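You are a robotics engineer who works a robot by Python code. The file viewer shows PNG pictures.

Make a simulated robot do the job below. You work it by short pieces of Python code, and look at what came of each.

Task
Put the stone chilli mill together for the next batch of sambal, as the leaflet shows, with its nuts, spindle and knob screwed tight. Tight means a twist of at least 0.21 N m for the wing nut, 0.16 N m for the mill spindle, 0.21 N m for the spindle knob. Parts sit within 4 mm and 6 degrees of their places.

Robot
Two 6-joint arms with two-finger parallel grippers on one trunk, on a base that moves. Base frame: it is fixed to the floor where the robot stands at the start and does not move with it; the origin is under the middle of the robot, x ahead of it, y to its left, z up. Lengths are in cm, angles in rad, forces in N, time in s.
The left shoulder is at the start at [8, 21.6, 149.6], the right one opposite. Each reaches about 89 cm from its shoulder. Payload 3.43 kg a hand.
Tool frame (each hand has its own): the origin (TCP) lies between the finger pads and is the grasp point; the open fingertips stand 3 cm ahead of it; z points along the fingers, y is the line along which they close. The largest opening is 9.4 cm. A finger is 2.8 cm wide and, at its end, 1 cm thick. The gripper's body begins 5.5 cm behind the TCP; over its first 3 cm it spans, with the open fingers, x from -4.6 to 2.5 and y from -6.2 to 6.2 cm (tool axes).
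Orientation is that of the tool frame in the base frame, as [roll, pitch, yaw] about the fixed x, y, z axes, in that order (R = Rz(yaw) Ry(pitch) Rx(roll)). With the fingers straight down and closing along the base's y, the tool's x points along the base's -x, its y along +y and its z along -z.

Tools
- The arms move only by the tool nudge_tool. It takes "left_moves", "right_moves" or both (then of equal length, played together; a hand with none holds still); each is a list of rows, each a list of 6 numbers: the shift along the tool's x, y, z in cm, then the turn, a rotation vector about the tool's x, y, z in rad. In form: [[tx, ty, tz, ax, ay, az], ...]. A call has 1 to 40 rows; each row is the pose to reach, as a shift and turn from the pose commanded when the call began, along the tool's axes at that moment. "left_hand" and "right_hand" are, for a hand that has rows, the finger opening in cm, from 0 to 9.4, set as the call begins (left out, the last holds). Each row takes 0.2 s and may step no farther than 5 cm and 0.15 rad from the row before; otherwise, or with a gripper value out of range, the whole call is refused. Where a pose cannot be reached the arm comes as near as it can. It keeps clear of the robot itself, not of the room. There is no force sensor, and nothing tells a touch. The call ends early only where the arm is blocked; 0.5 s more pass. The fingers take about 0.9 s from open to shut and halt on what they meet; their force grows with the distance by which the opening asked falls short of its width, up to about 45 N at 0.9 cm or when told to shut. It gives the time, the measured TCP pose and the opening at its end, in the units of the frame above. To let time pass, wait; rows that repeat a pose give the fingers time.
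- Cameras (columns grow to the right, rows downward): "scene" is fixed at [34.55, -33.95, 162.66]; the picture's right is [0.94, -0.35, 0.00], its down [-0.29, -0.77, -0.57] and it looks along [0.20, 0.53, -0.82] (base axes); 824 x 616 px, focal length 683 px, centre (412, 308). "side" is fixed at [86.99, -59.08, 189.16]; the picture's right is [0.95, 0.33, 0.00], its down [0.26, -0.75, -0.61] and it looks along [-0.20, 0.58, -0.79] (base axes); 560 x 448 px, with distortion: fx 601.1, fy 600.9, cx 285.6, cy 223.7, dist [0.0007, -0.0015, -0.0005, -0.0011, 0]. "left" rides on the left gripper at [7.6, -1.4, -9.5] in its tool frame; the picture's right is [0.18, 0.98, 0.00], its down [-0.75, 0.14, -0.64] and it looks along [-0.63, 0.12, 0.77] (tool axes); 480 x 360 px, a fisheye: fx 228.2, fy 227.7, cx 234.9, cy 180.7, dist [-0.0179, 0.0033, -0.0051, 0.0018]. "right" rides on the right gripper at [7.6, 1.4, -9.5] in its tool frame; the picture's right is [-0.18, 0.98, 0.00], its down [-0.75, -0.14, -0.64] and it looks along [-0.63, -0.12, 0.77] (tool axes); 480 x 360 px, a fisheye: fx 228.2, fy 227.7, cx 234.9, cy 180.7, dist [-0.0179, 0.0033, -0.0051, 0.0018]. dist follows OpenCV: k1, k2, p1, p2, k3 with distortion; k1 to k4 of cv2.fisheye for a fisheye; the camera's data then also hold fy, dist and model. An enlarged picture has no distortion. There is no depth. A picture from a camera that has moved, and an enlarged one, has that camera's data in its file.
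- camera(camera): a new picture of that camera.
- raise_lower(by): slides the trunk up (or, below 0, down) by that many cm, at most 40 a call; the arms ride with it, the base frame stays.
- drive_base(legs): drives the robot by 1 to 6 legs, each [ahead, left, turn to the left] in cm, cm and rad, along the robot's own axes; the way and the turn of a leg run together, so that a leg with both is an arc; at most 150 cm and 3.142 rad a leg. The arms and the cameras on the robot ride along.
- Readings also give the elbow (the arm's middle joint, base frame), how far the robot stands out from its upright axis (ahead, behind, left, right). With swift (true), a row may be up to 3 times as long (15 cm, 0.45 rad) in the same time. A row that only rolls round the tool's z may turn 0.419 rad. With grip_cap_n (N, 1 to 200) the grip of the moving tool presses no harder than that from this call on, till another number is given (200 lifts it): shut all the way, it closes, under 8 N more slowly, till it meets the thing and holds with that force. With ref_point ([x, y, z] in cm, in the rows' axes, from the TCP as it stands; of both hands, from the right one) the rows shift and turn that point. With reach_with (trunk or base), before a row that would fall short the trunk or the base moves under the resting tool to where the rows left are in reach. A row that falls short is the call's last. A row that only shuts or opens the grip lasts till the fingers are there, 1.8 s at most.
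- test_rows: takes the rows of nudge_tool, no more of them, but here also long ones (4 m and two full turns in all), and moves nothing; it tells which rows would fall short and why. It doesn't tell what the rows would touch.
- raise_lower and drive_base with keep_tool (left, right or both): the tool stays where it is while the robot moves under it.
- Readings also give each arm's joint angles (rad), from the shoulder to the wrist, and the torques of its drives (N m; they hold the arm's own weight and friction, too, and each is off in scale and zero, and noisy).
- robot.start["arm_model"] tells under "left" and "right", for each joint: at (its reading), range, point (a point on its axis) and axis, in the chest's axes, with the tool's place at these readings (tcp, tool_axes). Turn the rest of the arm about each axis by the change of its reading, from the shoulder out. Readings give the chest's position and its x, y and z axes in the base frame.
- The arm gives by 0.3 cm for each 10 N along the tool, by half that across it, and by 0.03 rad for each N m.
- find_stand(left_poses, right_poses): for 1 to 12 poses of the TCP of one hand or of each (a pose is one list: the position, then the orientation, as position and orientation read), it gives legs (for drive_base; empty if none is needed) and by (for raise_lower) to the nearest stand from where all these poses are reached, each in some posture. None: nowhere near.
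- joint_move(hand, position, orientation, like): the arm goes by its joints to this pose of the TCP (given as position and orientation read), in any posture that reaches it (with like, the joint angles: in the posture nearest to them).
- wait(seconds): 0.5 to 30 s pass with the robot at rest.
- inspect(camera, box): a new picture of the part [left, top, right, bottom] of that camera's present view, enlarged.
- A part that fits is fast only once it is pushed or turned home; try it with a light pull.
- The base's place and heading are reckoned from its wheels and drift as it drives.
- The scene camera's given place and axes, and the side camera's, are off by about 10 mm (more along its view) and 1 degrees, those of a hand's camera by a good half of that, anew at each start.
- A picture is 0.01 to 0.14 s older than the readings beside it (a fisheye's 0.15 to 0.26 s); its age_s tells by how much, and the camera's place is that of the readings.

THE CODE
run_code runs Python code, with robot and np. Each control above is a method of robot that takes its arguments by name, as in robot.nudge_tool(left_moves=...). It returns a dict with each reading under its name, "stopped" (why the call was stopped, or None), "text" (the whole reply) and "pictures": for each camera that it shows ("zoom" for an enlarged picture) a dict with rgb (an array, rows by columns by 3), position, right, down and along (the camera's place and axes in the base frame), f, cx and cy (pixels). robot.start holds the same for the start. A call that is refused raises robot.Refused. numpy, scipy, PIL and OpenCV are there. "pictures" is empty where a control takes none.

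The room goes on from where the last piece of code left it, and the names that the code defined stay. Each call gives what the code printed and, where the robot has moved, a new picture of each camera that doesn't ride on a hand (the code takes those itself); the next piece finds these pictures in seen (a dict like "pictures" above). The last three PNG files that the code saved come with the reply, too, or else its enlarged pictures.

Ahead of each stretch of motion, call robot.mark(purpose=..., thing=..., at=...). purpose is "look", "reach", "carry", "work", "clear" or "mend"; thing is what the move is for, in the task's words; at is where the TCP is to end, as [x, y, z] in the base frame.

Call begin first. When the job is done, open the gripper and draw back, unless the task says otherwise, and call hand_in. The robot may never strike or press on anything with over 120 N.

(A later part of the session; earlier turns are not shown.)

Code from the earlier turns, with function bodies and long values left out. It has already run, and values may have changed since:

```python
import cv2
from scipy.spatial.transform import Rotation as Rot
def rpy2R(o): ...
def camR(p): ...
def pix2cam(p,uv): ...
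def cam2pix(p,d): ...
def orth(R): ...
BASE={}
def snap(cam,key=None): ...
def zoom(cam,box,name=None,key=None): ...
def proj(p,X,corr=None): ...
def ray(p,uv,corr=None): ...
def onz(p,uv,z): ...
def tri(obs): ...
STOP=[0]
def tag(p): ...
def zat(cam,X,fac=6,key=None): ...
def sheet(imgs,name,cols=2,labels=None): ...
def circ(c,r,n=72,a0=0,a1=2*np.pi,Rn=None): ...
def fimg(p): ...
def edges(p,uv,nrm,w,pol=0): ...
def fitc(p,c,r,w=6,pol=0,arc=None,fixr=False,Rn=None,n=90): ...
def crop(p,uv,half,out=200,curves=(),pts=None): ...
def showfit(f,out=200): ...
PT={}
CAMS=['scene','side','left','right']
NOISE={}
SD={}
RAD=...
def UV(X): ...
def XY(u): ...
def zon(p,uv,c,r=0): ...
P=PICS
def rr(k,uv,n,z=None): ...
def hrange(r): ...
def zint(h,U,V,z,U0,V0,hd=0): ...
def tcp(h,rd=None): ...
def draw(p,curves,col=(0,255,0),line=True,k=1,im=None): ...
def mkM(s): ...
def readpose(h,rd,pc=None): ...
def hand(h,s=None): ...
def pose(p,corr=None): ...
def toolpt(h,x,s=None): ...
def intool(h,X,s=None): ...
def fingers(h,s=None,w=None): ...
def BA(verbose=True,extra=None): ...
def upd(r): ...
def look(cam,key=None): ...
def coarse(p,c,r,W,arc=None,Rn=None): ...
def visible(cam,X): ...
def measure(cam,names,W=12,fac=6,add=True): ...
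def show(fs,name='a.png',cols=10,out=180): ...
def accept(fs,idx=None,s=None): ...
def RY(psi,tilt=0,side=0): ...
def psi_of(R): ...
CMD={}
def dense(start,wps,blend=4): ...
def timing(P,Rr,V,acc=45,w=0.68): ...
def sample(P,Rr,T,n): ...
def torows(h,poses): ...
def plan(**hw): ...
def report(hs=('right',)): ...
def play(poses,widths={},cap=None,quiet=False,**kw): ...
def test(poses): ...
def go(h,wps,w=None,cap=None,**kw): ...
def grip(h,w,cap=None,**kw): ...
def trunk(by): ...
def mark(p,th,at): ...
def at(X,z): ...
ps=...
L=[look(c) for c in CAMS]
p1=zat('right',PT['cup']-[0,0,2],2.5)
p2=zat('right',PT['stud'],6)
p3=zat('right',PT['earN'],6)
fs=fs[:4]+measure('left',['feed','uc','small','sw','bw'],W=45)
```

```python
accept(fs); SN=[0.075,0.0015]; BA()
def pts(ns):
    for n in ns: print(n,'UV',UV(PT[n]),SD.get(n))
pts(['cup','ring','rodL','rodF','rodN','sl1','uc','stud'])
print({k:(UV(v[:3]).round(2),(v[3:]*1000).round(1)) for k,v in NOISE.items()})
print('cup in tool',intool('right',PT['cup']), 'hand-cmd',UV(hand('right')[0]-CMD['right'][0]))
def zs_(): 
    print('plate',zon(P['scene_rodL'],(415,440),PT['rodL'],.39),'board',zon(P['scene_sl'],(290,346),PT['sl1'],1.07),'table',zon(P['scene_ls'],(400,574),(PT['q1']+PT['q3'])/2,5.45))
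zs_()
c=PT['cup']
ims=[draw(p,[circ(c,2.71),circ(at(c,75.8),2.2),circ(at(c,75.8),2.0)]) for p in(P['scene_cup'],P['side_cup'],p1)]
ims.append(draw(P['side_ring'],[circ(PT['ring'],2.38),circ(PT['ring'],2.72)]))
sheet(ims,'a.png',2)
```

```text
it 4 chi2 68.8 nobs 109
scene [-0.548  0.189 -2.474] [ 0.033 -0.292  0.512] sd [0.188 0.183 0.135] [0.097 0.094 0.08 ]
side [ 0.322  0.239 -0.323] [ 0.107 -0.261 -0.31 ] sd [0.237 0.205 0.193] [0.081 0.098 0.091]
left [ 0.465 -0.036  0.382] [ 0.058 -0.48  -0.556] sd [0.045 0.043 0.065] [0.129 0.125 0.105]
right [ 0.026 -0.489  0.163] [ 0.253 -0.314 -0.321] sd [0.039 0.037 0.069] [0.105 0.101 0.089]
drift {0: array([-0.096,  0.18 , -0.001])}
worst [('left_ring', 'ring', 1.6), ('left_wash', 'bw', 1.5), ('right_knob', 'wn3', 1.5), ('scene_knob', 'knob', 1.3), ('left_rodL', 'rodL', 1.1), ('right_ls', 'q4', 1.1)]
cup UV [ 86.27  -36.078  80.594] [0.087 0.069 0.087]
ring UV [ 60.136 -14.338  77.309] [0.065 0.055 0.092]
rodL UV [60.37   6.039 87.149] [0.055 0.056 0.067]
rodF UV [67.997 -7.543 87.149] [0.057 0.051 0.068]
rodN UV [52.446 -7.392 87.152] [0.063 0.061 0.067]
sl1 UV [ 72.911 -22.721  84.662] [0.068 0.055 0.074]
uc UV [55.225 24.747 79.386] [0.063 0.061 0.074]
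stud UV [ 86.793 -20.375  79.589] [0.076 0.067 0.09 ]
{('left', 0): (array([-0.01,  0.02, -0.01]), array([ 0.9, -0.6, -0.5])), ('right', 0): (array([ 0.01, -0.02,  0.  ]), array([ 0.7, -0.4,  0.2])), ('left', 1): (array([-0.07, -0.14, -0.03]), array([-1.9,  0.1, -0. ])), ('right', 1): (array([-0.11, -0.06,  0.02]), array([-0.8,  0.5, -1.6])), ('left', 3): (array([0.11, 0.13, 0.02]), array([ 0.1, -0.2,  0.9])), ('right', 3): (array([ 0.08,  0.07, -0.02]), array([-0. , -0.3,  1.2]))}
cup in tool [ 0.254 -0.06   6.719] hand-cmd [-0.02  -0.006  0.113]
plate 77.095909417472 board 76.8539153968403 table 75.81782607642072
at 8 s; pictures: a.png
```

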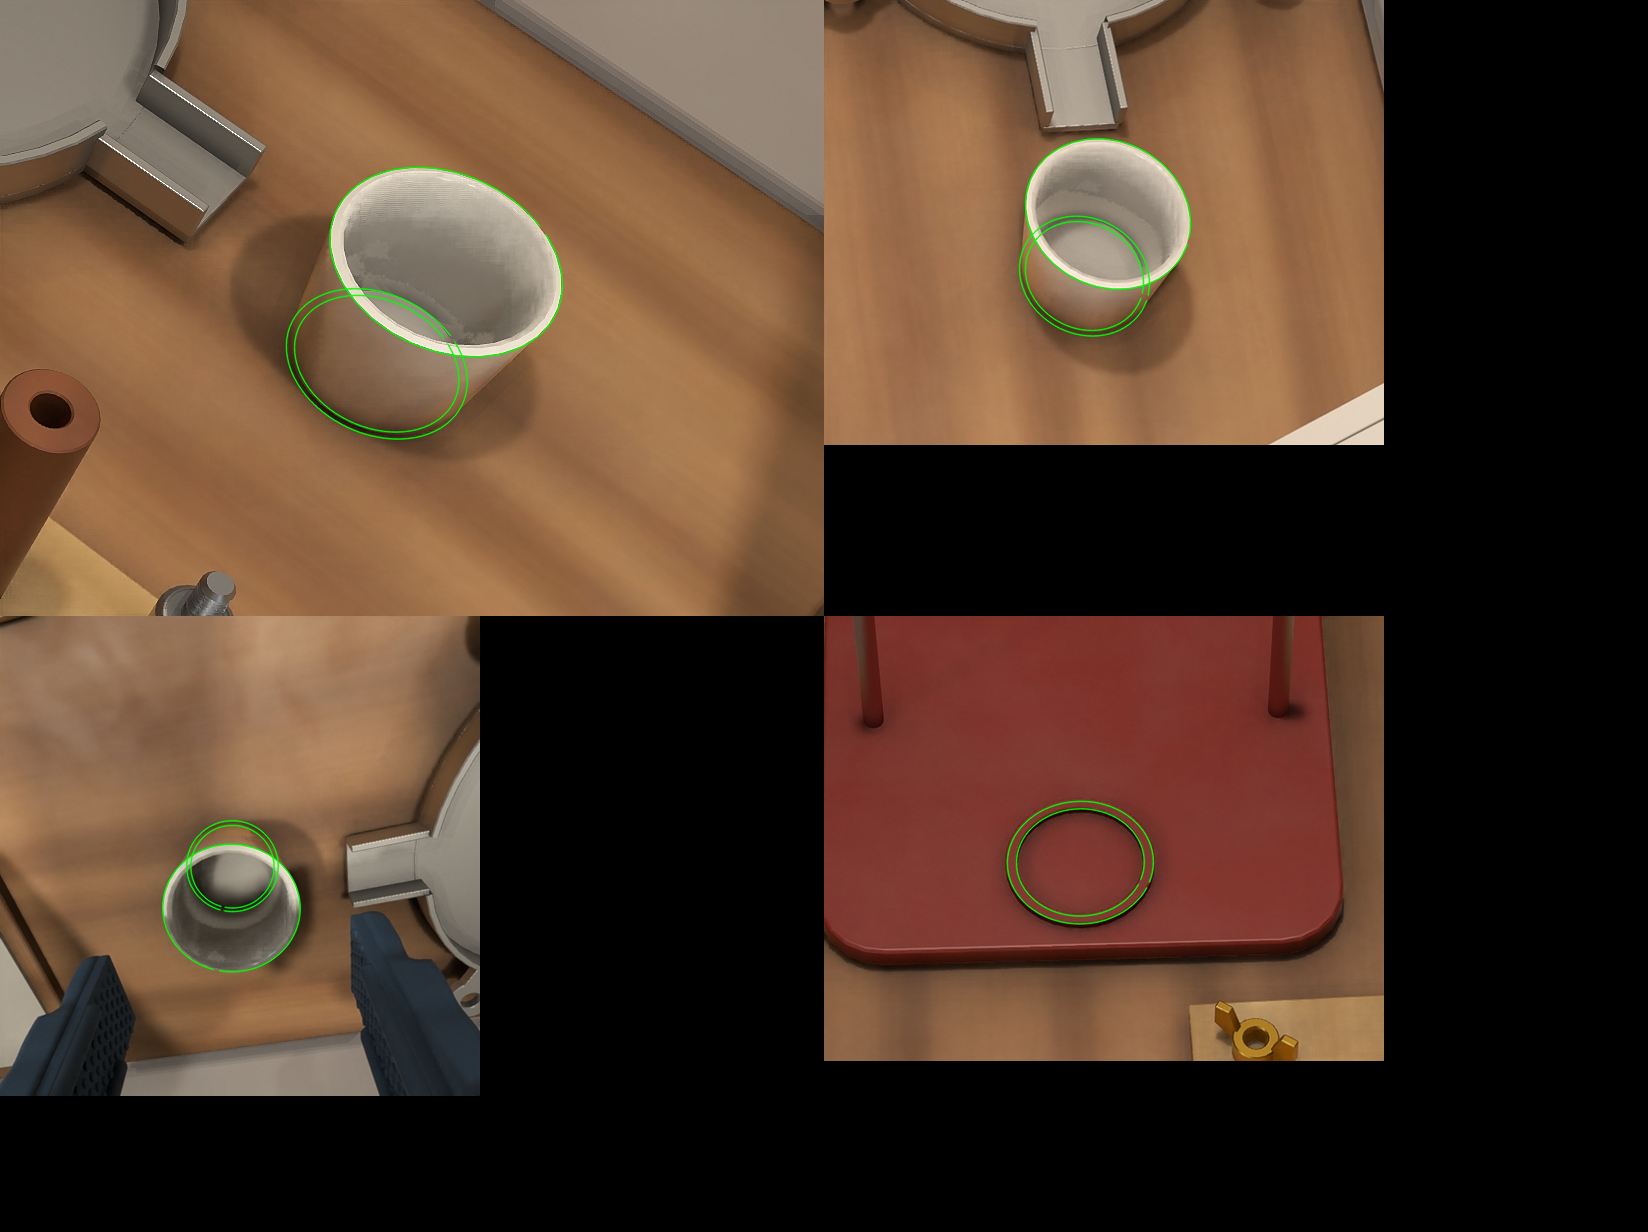

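```python
def rebase(h,a=1.0,ar=None):
    ar=a if ar is None else ar
    t,R=hand(h); t0,R0=CMD[h]; CMD[h]=(t0+a*(t-t0),Rot.from_rotvec(ar*Rot.from_matrix(R@R0.T).as_rotvec()).as_matrix()@R0)
rebase('right',1,.7); rebase('left',.8,.5)
ZT=75.9
g=at(PT['cup'],81.9)
ps=plan(right=[(g,RY(0),9)]); print(test(ps))
mark('reach','cup',g); play(ps)
grip('right',0,cap=15)
look('right'); p=zat('right',PT['cup'],2.2); f=fitc(p,coarse(p,PT['cup'],2.71,15),2.71,w=3); print(intool('right',f['c']),f['r'],f['inl'])
sheet([draw(p,[circ(f['c'],f['r'])]+fingers('right'))],'a.png',1)
```

```text
every row is in reach
t=9.0 right UV [ 86.26 -36.19  81.82] psi -0.1 err [-0.01 -0.11 -0.08] [-4.  2. -2.] w 7.58 q [0.188, 0.75, 0.0, 0.689, -0.003, -1.44, -0.195] tq [0.88, 20.94, 0.17, 7.67, -0.02, -0.22, 0.03] chest 134.04
t=11.2 right UV [ 86.28 -36.24  81.82] psi 0.0 err [ 0.01 -0.17 -0.08] [ 5. -5.  0.] w 5.24 q [0.19, 0.75, 0.0, 0.689, 0.002, -1.436, -0.201] tq [-0.37, 20.56, -0.14, 6.75, -0.17, 0.02, 0.06] chest 134.04
[-0.023 -0.001  1.147] 2.646568700155825 0.7666666666666667
at 11 s; pictures: scene, side, a.png
```

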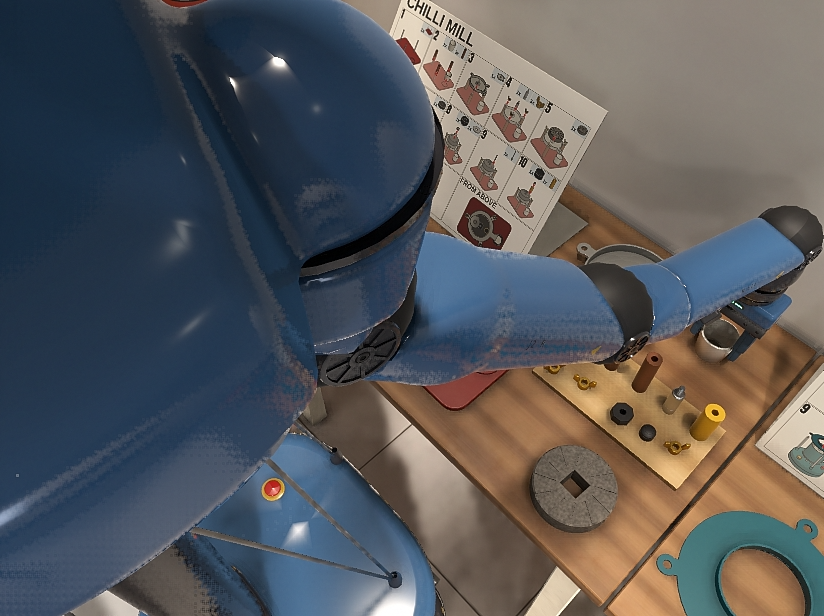

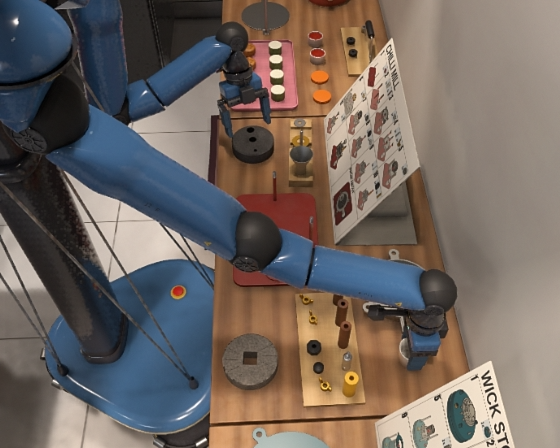

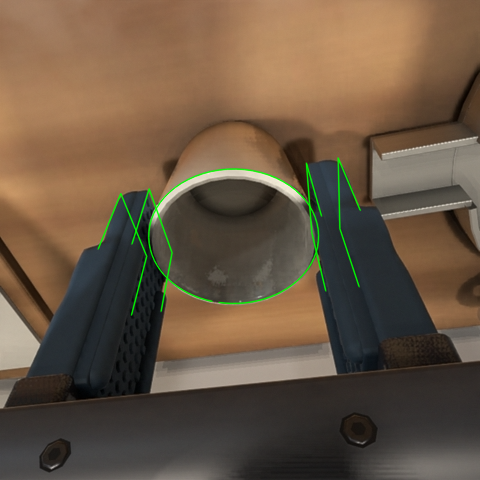

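```python
mark('carry','cup',at(PT['ring'],83.0))
trunk(15.5)
ps=plan(right=[(at(PT['ring'],95),RY(0),20,7),(at(PT['ring'],85.0),RY(0),14)]); print(test(ps)); play(ps)
fs=measure('right',['rodF','wn1','sl1','rodL'],W=25)+measure('left',['rodL','rodF','rodN','uc','small','feed','fun','pin'],W=25)
show(fs)
look('side'); p1=zat('right',toolpt('right',[0,0,4]),2.6); p2=zat('side',at(PT['ring'],79)); p3=zat('left',at(PT['ring'],79))
def cupc(): return [circ(toolpt('right',[0,0,1.25]),2.71),circ(toolpt('right',[0,0,5.95]),2.1)]
sheet([draw(p,cupc(),im=draw(p,[circ(PT['ring'],2.38)],(255,255,0),k=1.5),k=1.5) for p in(p1,p2,p3)],'b.png',2)
```

```text
t=13.7 left UV [ 53.95  24.84 102.04] psi -64.9 err [-0.1  -0.18 -0.19] [-3. -2.  2.] w 9.42 q [0.48, -0.264, 0.0, 2.215, 0.283, -1.943, -1.499] tq [0.02, 4.35, -0.05, 8.14, 0.3, 0.07, -0.12] chest 149.54
t=13.7 right UV [ 86.11 -36.16  97.21] psi -0.0 err [-0.16 -0.08 -0.19] [ 1. -0. -1.] w 5.24 q [0.19, 0.749, 0.0, 0.698, 0.002, -1.447, -0.199] tq [0.33, 20.15, -0.51, 7.39, 0.01, -0.22, 0.06] chest 149.54
every row is in reach
t=16.8 right UV [ 59.96 -14.4   84.76] psi -0.2 err [-0.18 -0.06 -0.24] [ 1. -0. -3.] w 5.24 q [-0.328, -0.052, 0.0, 1.497, 0.002, -1.443, 0.319] tq [-0.32, 8.28, 0.06, 7.42, 0.02, 0.01, 0.12] chest 149.55
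at 17 s; pictures: scene, side, a.png, b.png
```

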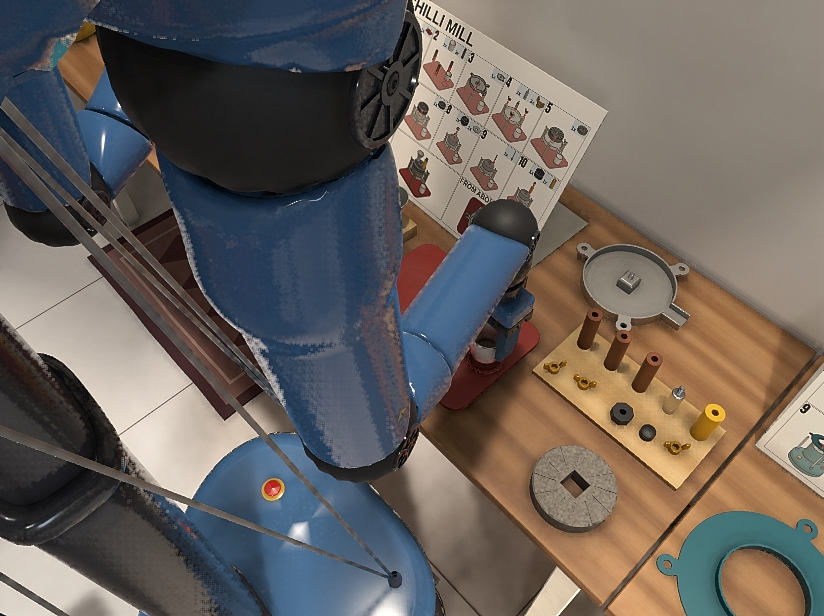

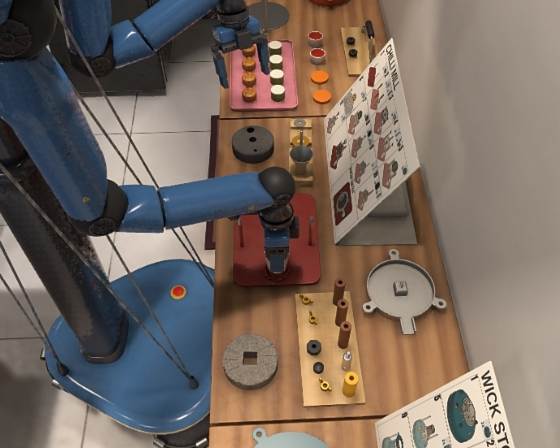

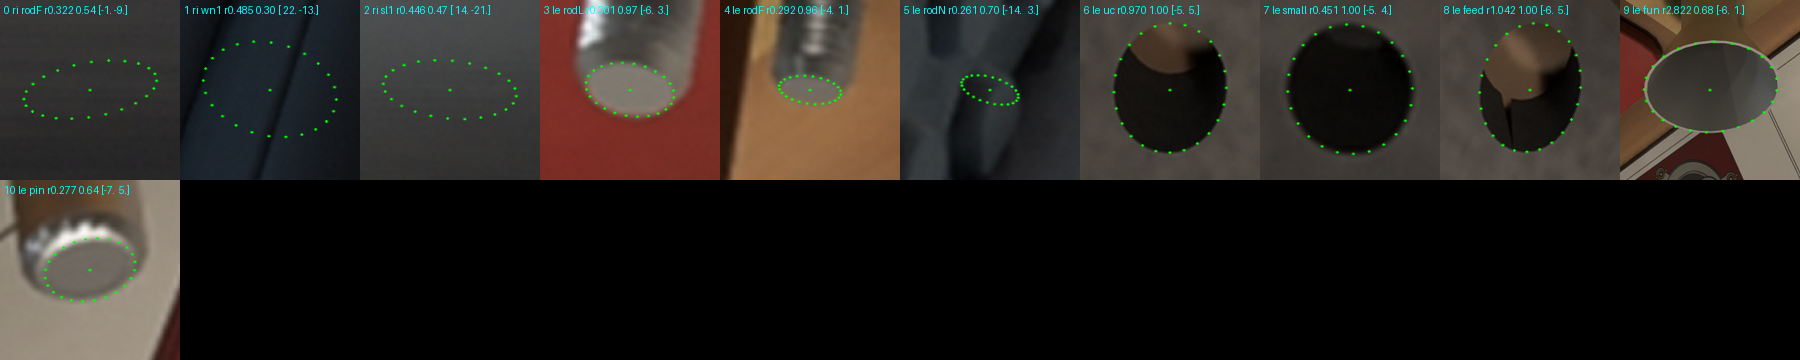

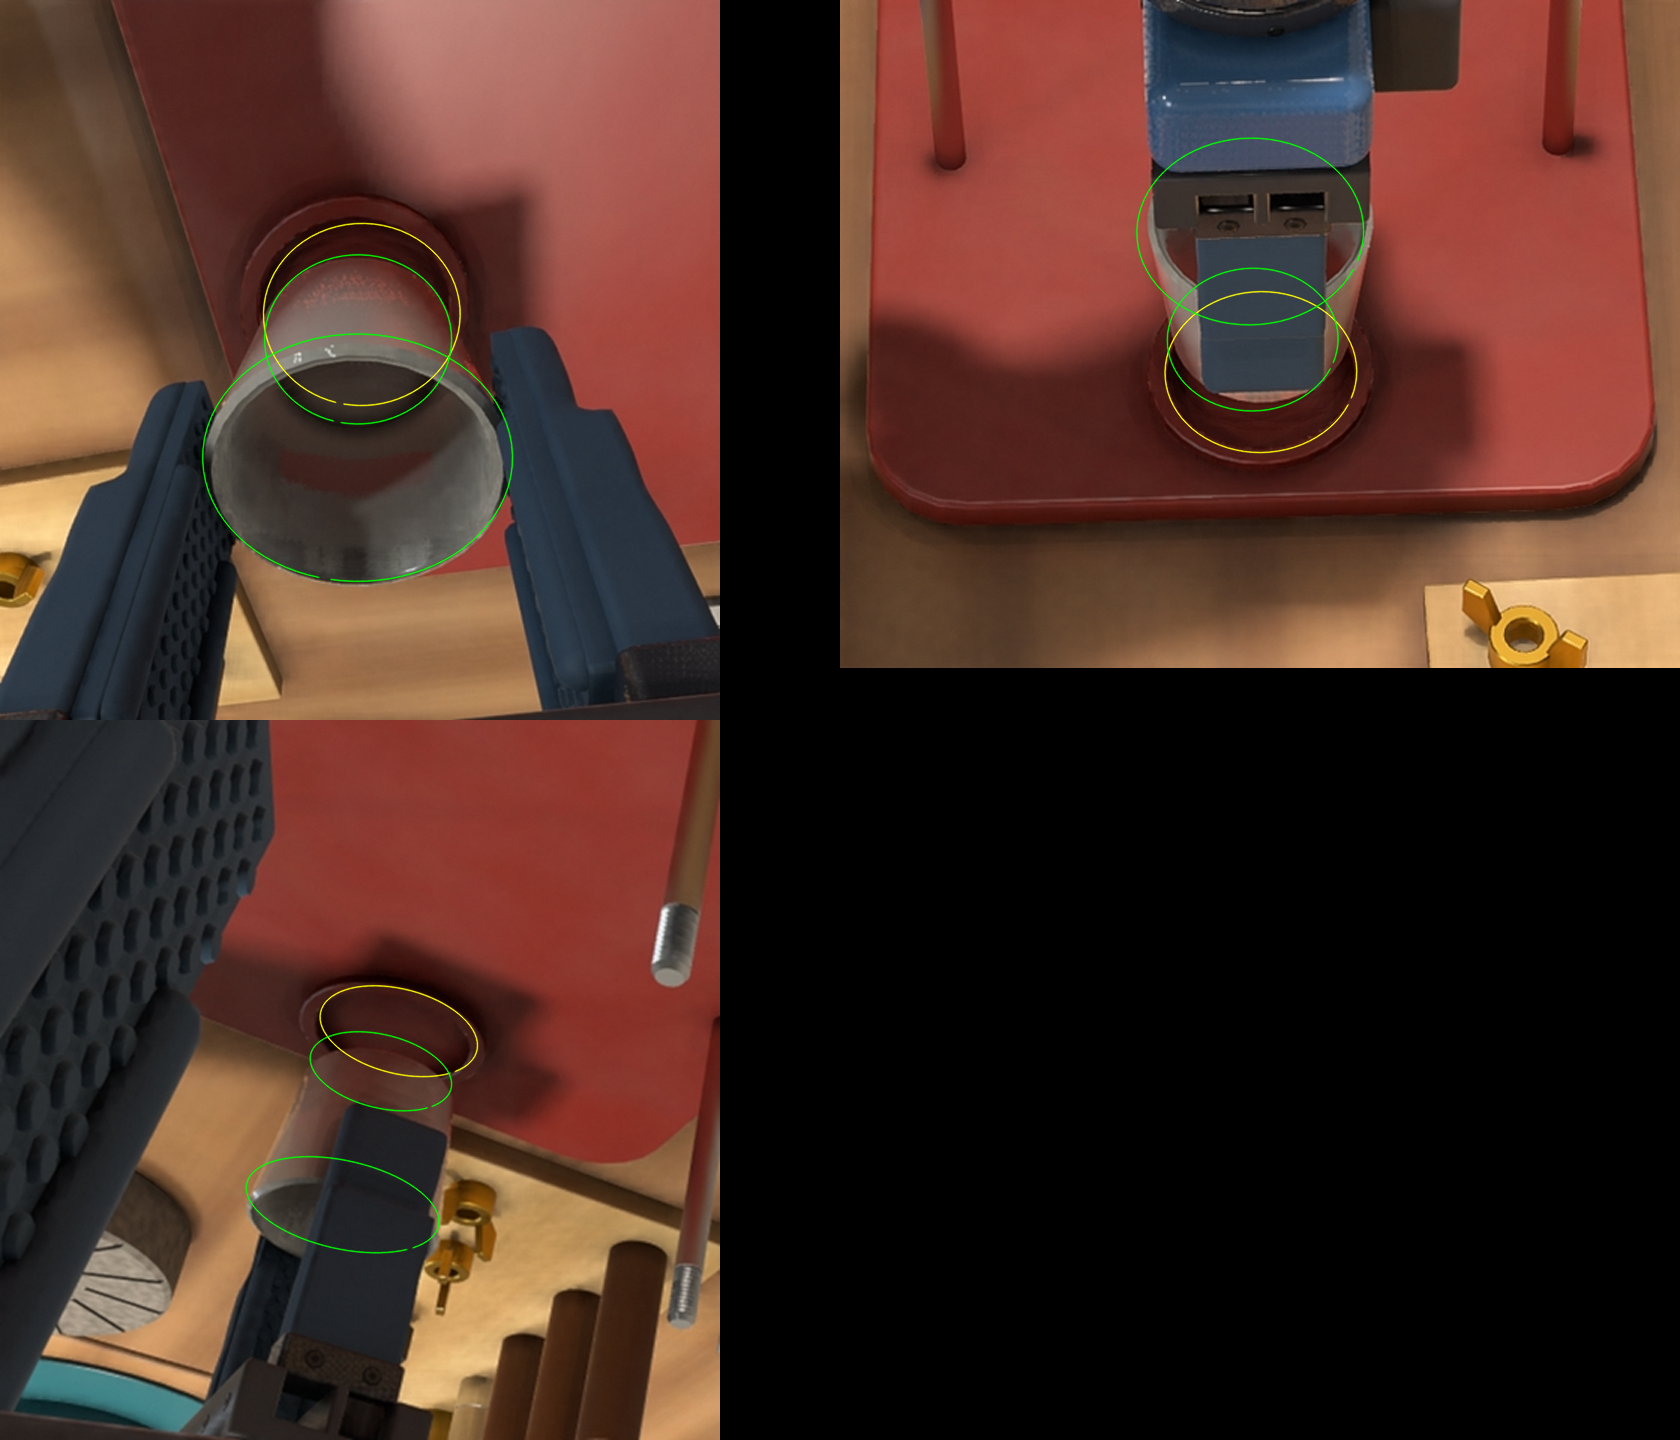

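```python
accept(fs,[3,4,6,7,8,10]); BA(False)
g=at(PT['ring'],82.9)+XY([0.03,-0.04,0])
mark('carry','cup',g); go('right',[(g,RY(0),5)])
mark('clear','cup',at(g,92)); grip('right',7.2)
look('side'); p=zat('side',at(PT['ring'],79)); look('right'); p1=zat('right',toolpt('right',[0,0,3]),2.6)
sheet([draw(q,[circ(at(PT['ring'],81.65),2.71),circ(PT['ring'],2.72)],k=1.5) for q in(p,p1)],'a.png',2)
```

```text
t=17.7 right UV [ 60.04 -14.39  83.05] psi -0.0 err [-0.12  0.01  0.15] [ 1. -2. -1.] w 5.24 q [-0.325, -0.038, 0.0, 1.421, 0.002, -1.381, 0.316] tq [0.55, 7.67, -0.13, 5.37, -0.04, 0.13, 0.11] chest 149.54
t=18.5 right UV [ 60.12 -14.48  82.93] psi -0.0 err [-0.04 -0.08  0.03] [ 1. -2. -1.] w 7.25 q [-0.325, -0.038, 0.0, 1.415, 0.002, -1.375, 0.316] tq [-0.24, 7.76, -0.42, 7.32, -0.06, -0.18, 0.13] chest 149.47
at 19 s; pictures: scene, side, a.png
```

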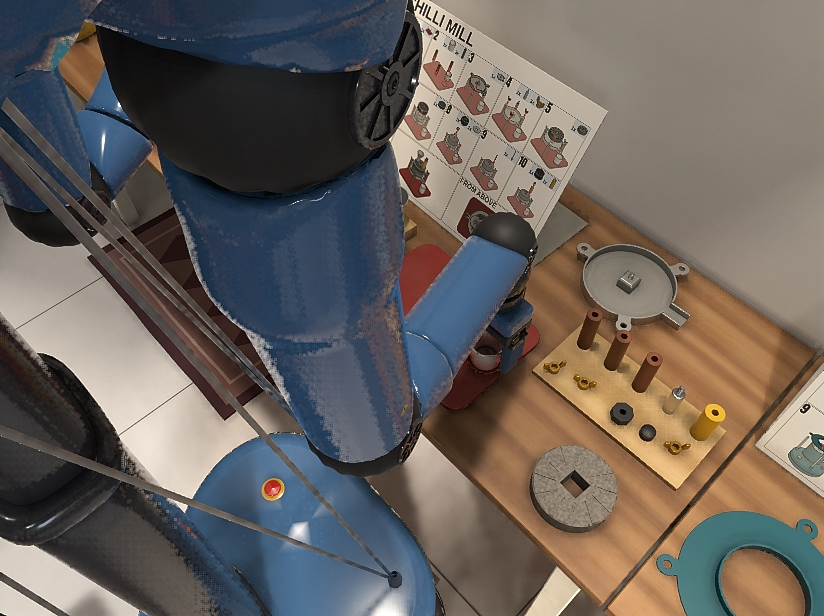

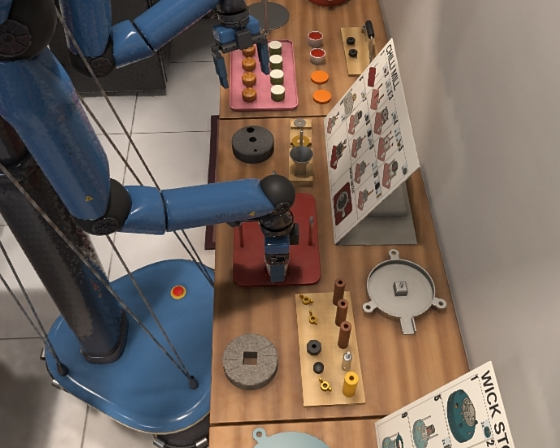

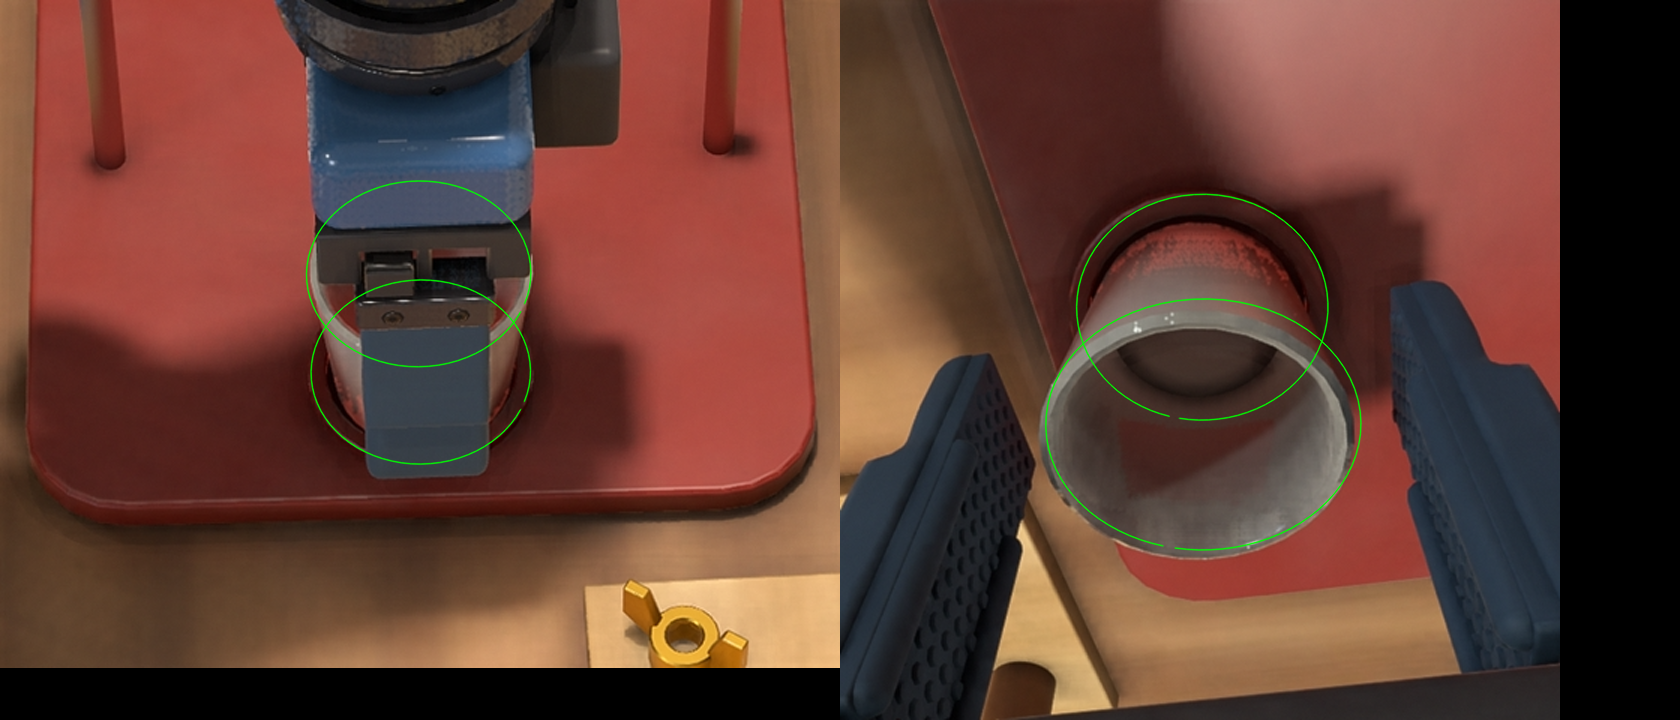

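```python
g=at(PT['sl1'],91)
mark('reach','spacer sleeve',g)
go('right',[(at(CMD['right'][0],91),RY(0),16,3),(g,RY(0),20)])
fs=measure('right',['sl1','sl2','sl3','wn1','wn2','knob','wn3','earN'],W=25)
PT['cup2']=at(PT['ring'],81.8); RAD['cup2']=2.71
fs+=measure('side',['cup2'],W=10)+measure('scene',['cup2'],W=10)+measure('left',['cup2'],W=15)+measure('right',['cup2'],W=15)
show(fs,cols=6,out=240)
```

```text
t=20.9 right UV [ 72.7  -22.97  90.99] psi -0.0 err [-0.21 -0.23 -0.01] [ 1. -2. -1.] w 7.25 q [-0.049, 0.239, 0.0, 1.332, 0.002, -1.569, 0.038] tq [0.07, 13.24, -0.03, 7.38, -0.14, -0.14, 0.07] chest 149.48
at 21 s; pictures: scene, side, a.png
```

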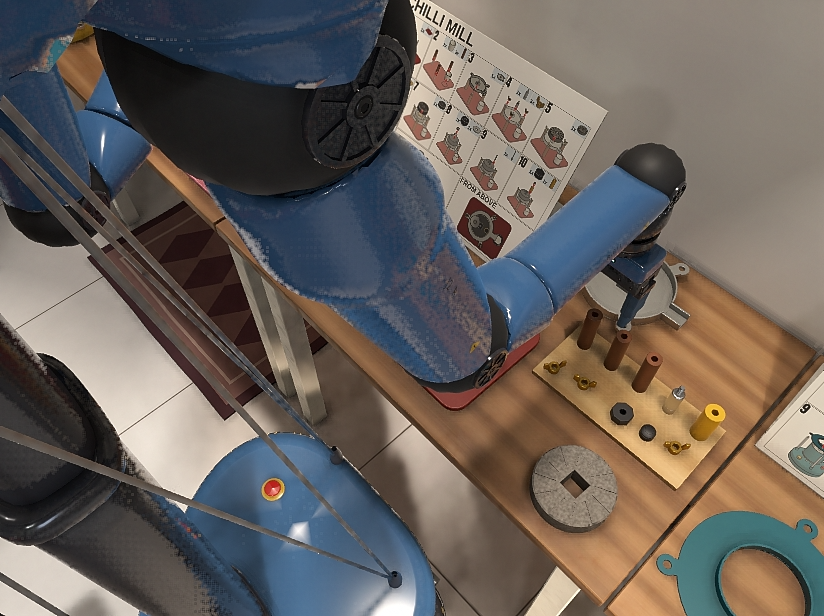

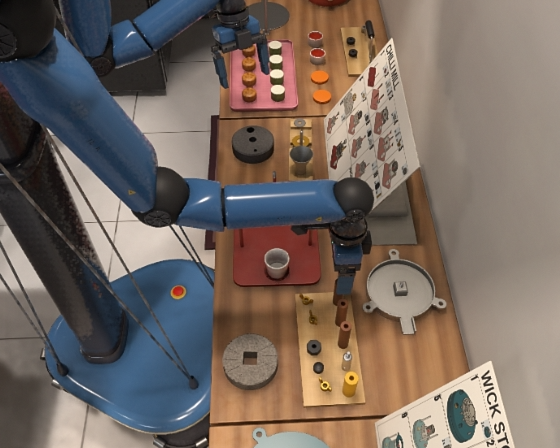

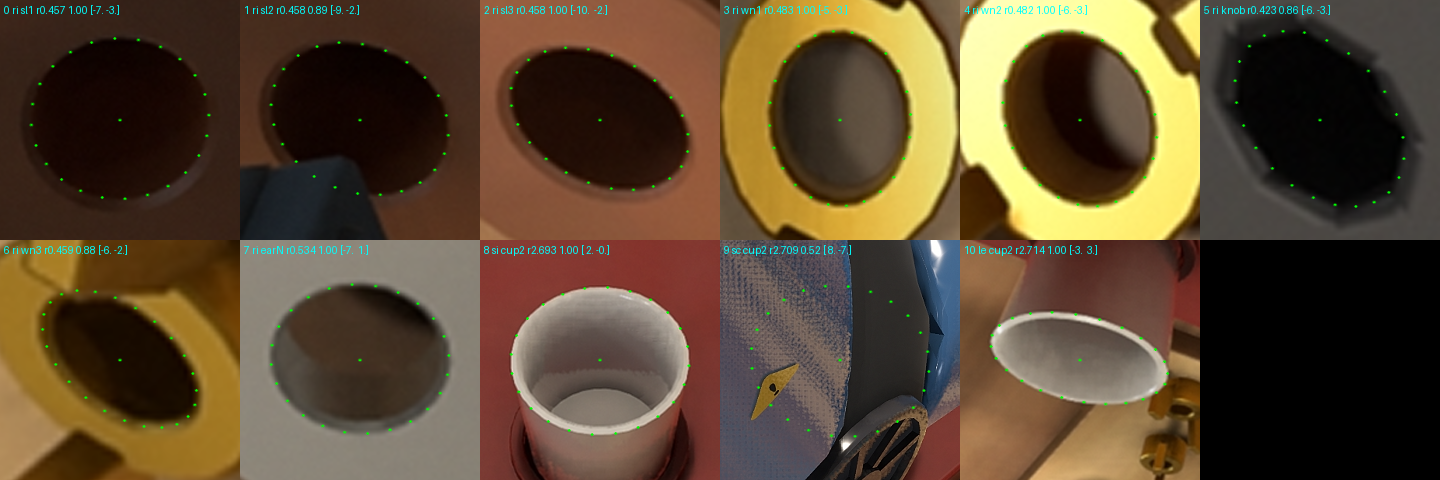

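```python
accept(fs,[0,1,2,3,4,7,8,10]); f2=measure('left',['uc','small','feed'],W=15); accept(f2,[i for i,f in enumerate(f2) if f['inl']>.9]); BA()
pts(['cup2','ring','sl1','rodL','rodF','rodN']); zs_()
def hc(h='right'):
    t,R=hand(h); print('hand-cmd',h,UV(t-CMD[h][0]).round(3),(UV(Rot.from_matrix(R@CMD[h][1].T).as_rotvec())*1000).round(1))
hc(); print(intool('right',PT['sl1']))
```

```text
it 4 chi2 83.3 nobs 126
scene [-0.581  0.362 -2.505] [ 0.112 -0.275  0.469] sd [0.17  0.162 0.121] [0.087 0.085 0.071]
side [ 0.191  0.322 -0.356] [ 0.137 -0.223 -0.375] sd [0.209 0.189 0.177] [0.076 0.085 0.08 ]
left [ 0.444 -0.041  0.341] [ 0.034 -0.399 -0.541] sd [0.041 0.037 0.062] [0.09  0.095 0.091]
right [ 0.    -0.481  0.165] [ 0.283 -0.219 -0.322] sd [0.036 0.035 0.066] [0.095 0.09  0.08 ]
drift {0: array([-0.106,  0.108, -0.001])}
worst [('left_ring', 'ring', 1.6), ('left_wash', 'bw', 1.6), ('right_knob', 'wn3', 1.5), ('scene_knob', 'knob', 1.4), ('right_ls', 'q4', 1.2), ('left_rodL', 'rodL', 1.1)]
cup2 UV [ 60.166 -14.435  81.905] [0.061 0.064 0.087]
ring UV [ 60.104 -14.372  77.332] [0.058 0.048 0.085]
sl1 UV [ 72.874 -22.75   84.69 ] [0.061 0.047 0.067]
rodL UV [60.316  5.989 87.185] [0.046 0.043 0.058]
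rodF UV [67.954 -7.577 87.181] [0.05  0.043 0.059]
rodN UV [52.404 -7.44  87.186] [0.056 0.052 0.059]
plate 77.15571520392751 board 76.90065837347113 table 75.83658533121725
hand-cmd right [-0.12  -0.092 -0.075] [ 2.  -0.7  0.9]
[-0.084  0.064  6.236]
at 21 s; pictures: 191_zoom.png, 192_zoom.png, 193_zoom.png
```

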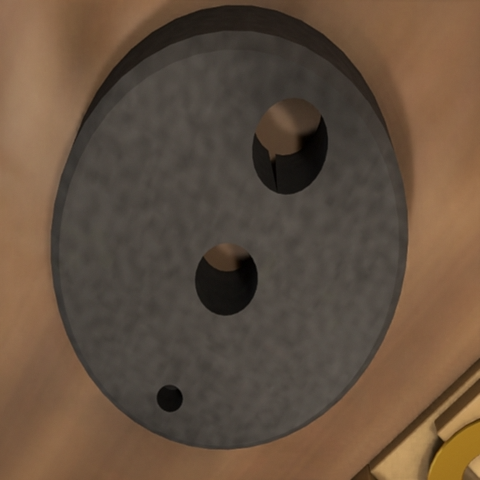

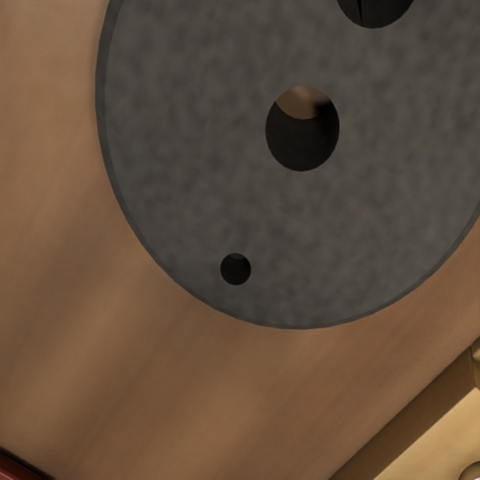

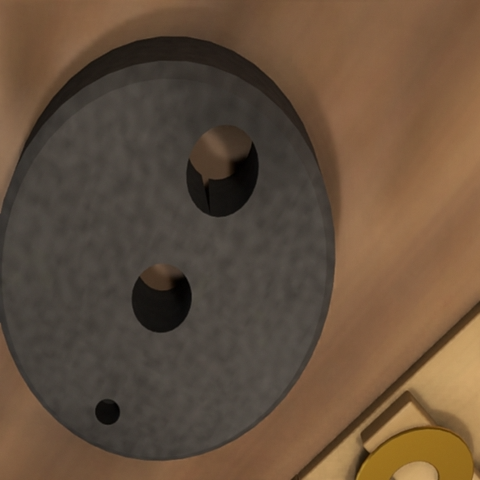

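```python
rebase('right',1,.7)
ZB=76.9; ZP=77.15; LS=7.8
g=at(PT['sl1'],83.7)
mark('reach','spacer sleeve',g)
go('right',[(at(g,88.5),RY(0),5,1),(g,RY(0),12)],w=3.6)
grip('right',0,cap=30)
look('right'); p=zat('right',PT['sl1'],6); f=fitc(p,coarse(p,PT['sl1'],.457,20),.457,w=3); print(intool('right',f['c']),f['r'],f['inl'])
p1=zat('right',toolpt('right',[0,0,2.5]),3.5)
sheet([draw(p1,[circ(f['c'],f['r']),circ(f['c'],1.07),circ(at(f['c'],ZB),1.07)],k=2)],'a.png',1)
```

```text
STOPPED: stopped in row 6 (right hand): the arm was blocked; the commanded pose is now the measured one
t=22.7 right UV [ 74.46 -23.04  86.6 ] psi -0.3 err [ 1.58 -0.29  2.9 ] [-59. -13.  -6.] w 5.4 q [-0.08, 0.29, 0.0, 1.136, -0.065, -1.412, 0.086] tq [-0.26, 12.37, 0.08, 7.33, -0.08, -0.14, 0.05] chest 149.34
clock: 22.7
left_position: [41.47, 43.2, 102.05]
left_orientation: [-3.141, 0.259, 2.39]
left_gripper_width: 9.42
left_joint angles: [0.478, -0.262, 0.0, 2.22, 0.283, -1.948, -1.496]
left_joint torques: [0.07, 2.53, 0.05, 7.64, 0.2, 0.09, -0.07]
left_elbow: [16.63, 23.46, 113.44]
right_position: [77.68, 6.33, 86.6]
right_orientation: [-3.083, 0.013, -2.766]
right_gripper_width: 5.4
right_joint angles: [-0.08, 0.29, 0.0, 1.136, -0.065, -1.412, 0.086]
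right_joint torques: [-0.26, 12.37, 0.08, 7.33, -0.08, -0.14, 0.05]
right_elbow: [48.78, -5.96, 115.65]
right joints allow a turn about the tool's z of: [2.793, -2.967]
trunk travel left (down, up): [-82.8, 1.2]
robot x, y, heading: [20.4, 5.16, 0.371]
stands out: [58.0, 40.6, 39.3, 35.6]
chest position: [21.71, 4.92, 149.34]
chest axes: [[0.9317, 0.3631, -0.0059], [-0.3631, 0.9317, 0.0025], [0.0064, -0.0001, 1.0]]
stopped in row 6 (right hand): the arm was blocked; the commanded pose is now the measured one
Traceback (most recent call last):
  File "code31", line 6, in <module>
    go('right',[(at(g,88.5),RY(0),5,1),(g,RY(0),12)],w=3.6)
    ~~^^^^^^^^^^^^^^^^^^^^^^^^^^^^^^^^^^^^^^^^^^^^^^^^^^^^^
  File "code21", line 59, in go
    def go(h,wps,w=None,cap=None,**kw): return play(plan(**{h:wps}),{h:w},cap,**kw)
                                               ~~~~^^^^^^^^^^^^^^^^^^^^^^^^^^^^^^^^
  File "code21", line 55, in play
    if r.get('stopped'): print(r['text']); raise RuntimeError('stopped')
                                           ^^^^^^^^^^^^^^^^^^^^^^^^^^^^^
RuntimeError: stopped
at 23 s; pictures: scene, side
```

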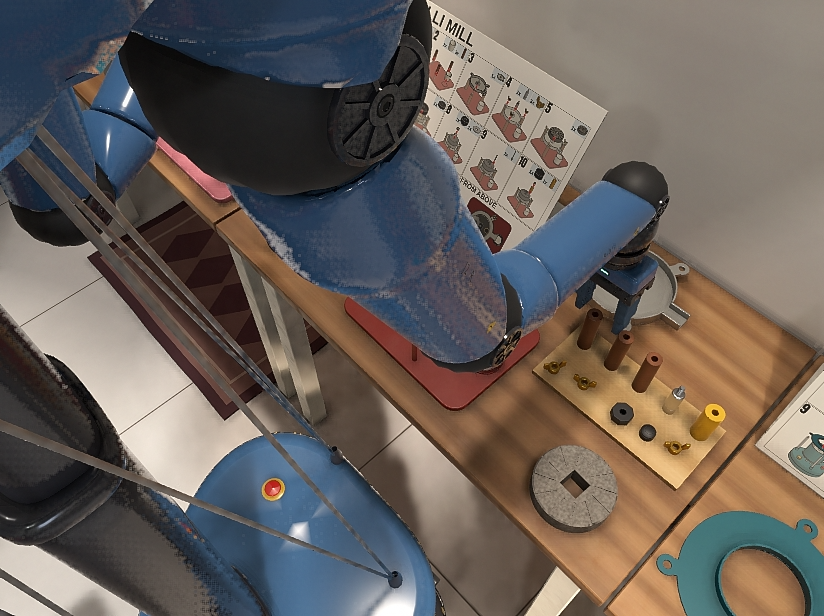

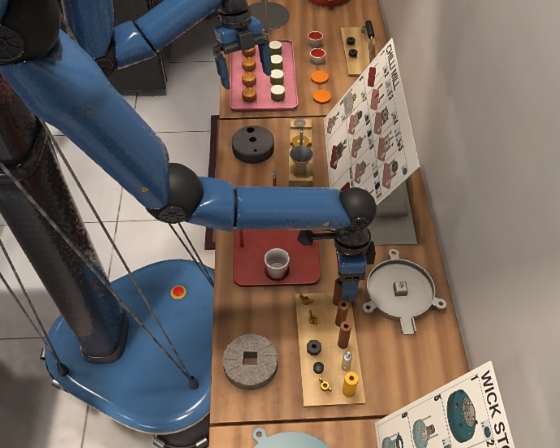

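```python
r=robot.wait(seconds=0.5); upd(r); print(r['text'])
for c in CAMS: look(c)
print(BASE['right']['dt'],BASE['left']['dt'])
p1=zat('right',toolpt('right',[0,0,3]),2.5); p2=zat('scene',PT['sl2']-[0,0,2]); p3=zat('side',PT['sl2']-[0,0,2])
cs=[circ(PT[n],.457) for n in('sl1','sl2','sl3')]+[circ(at(PT[n],ZB),1.07) for n in('sl1','sl2','sl3')]
sheet([draw(p1,cs,k=1.5),draw(p2,cs),draw(p3,cs,k=1.4)],'a.png',2)
```

```text
clock: 23.2
left_position: [40.67, 43.16, 102.1]
left_orientation: [3.137, 0.262, 2.388]
left_gripper_width: 9.42
left_joint angles: [0.478, -0.264, 0.0, 2.217, 0.283, -1.944, -1.497]
left_joint torques: [0.31, 3.63, -0.53, 7.39, 0.41, 0.22, -0.06]
left_elbow: [16.27, 23.23, 113.22]
right_position: [77.02, 6.41, 87.1]
right_orientation: [-3.094, 0.021, -2.766]
right_gripper_width: 5.69
right_joint angles: [-0.075, 0.286, 0.0, 1.14, -0.051, -1.41, 0.079]
right_joint torques: [0.71, 13.57, -0.25, 7.04, 0.01, -0.06, 0.0]
right_elbow: [48.33, -5.99, 115.62]
trunk travel left (down, up): [-82.8, 1.2]
robot x, y, heading: [20.71, 5.06, 0.373]
stands out: [57.5, 40.5, 39.6, 35.6]
chest position: [20.55, 5.11, 149.42]
chest axes: [[0.9315, 0.3638, 0.0004], [-0.3638, 0.9315, -0.0003], [-0.0005, 0.0002, 1.0]]
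[-0.039  0.033 -0.058] [ 0.224 -0.044 -0.039]
at 24 s; pictures: scene, side, a.png
```

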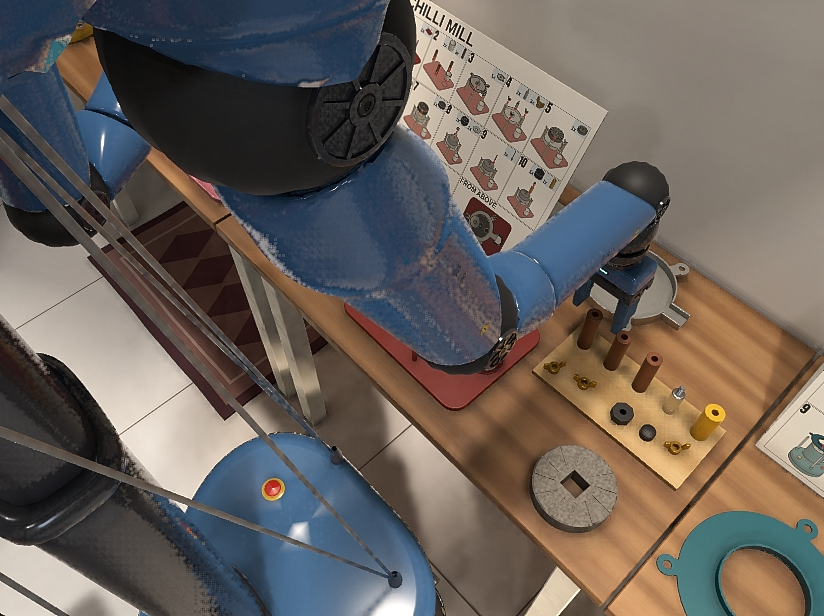

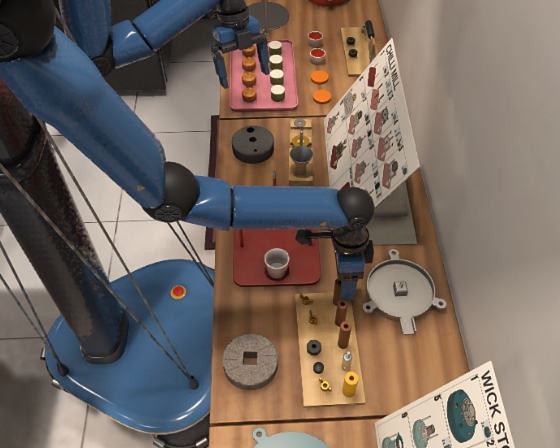

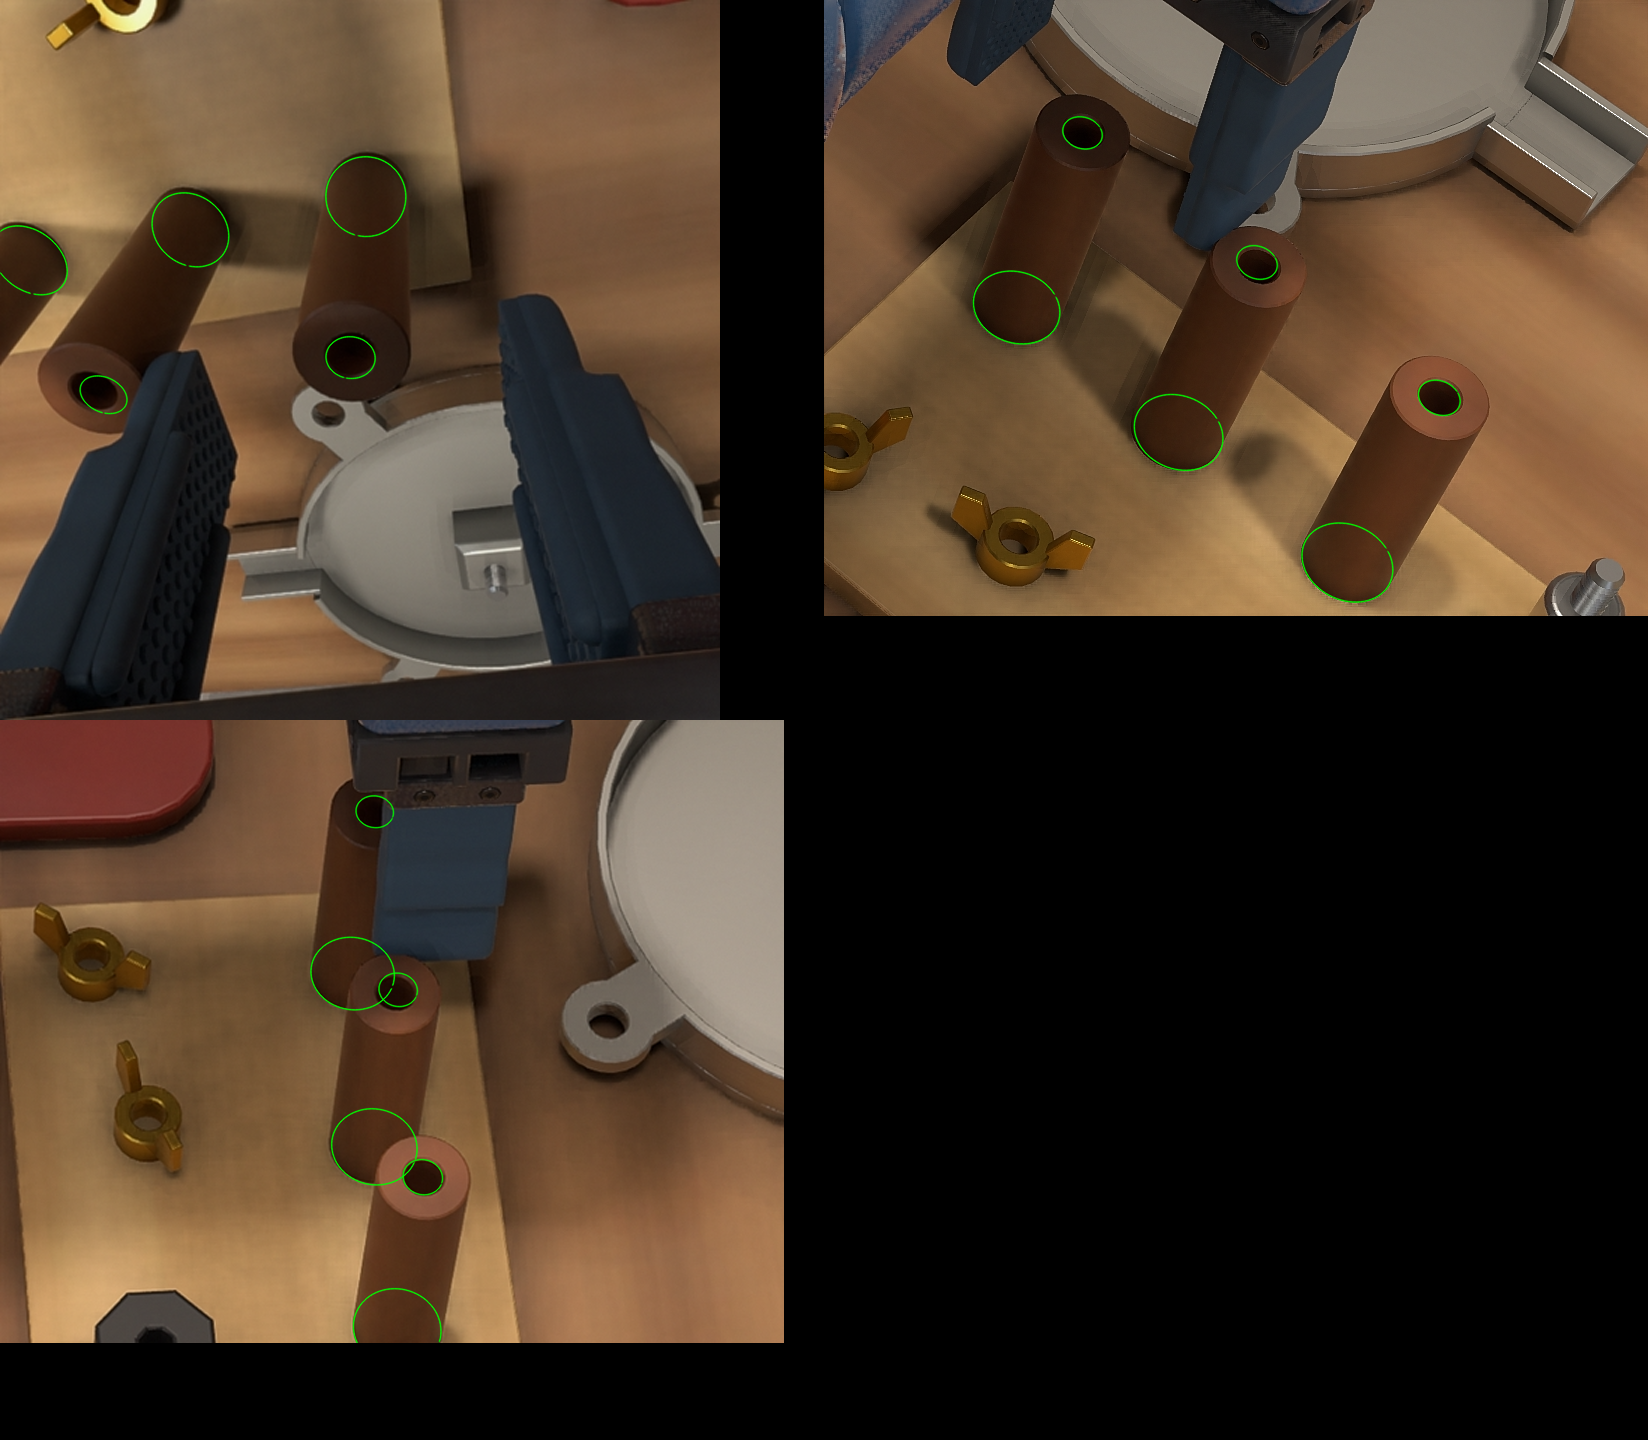

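```python
fs=measure('right',['sl1','sl3','earN','stud'],W=20)
accept(fs,[i for i,f in enumerate(fs) if f['inl']>.85]); BA(False)
t,R=hand('right'); CMD['right']=(t,R); print(UV(t),intool('right',PT['sl1']),NOISE[('right',STOP[0])])
mark('mend','spacer sleeve',t)
grip('right',3.8,cap=200)
fs=measure('right',['sl1','sl2','sl3','earN','stud'],W=20)+measure('scene',['sl1','sl2','sl3'],W=10)+measure('side',['sl2','sl3'],W=10)+measure('left',['uc','small','feed','rodL'],W=15)
show(fs,cols=7,out=240)
```

```text
[ 73.942 -22.717  87.044] [1.137 0.083 2.327] [ 0.085  0.008 -0.027 -0.001  0.     0.   ]
t=24.4 right UV [ 73.94 -22.74  87.1 ] psi -0.3 err [-0.   -0.02  0.06] [ 0. -2. -1.] w 3.78 q [-0.075, 0.286, 0.0, 1.141, -0.051, -1.41, 0.08] tq [-0.05, 13.69, 0.07, 7.14, -0.04, -0.06, 0.05] chest 149.55
at 25 s; pictures: scene, side, a.png
```

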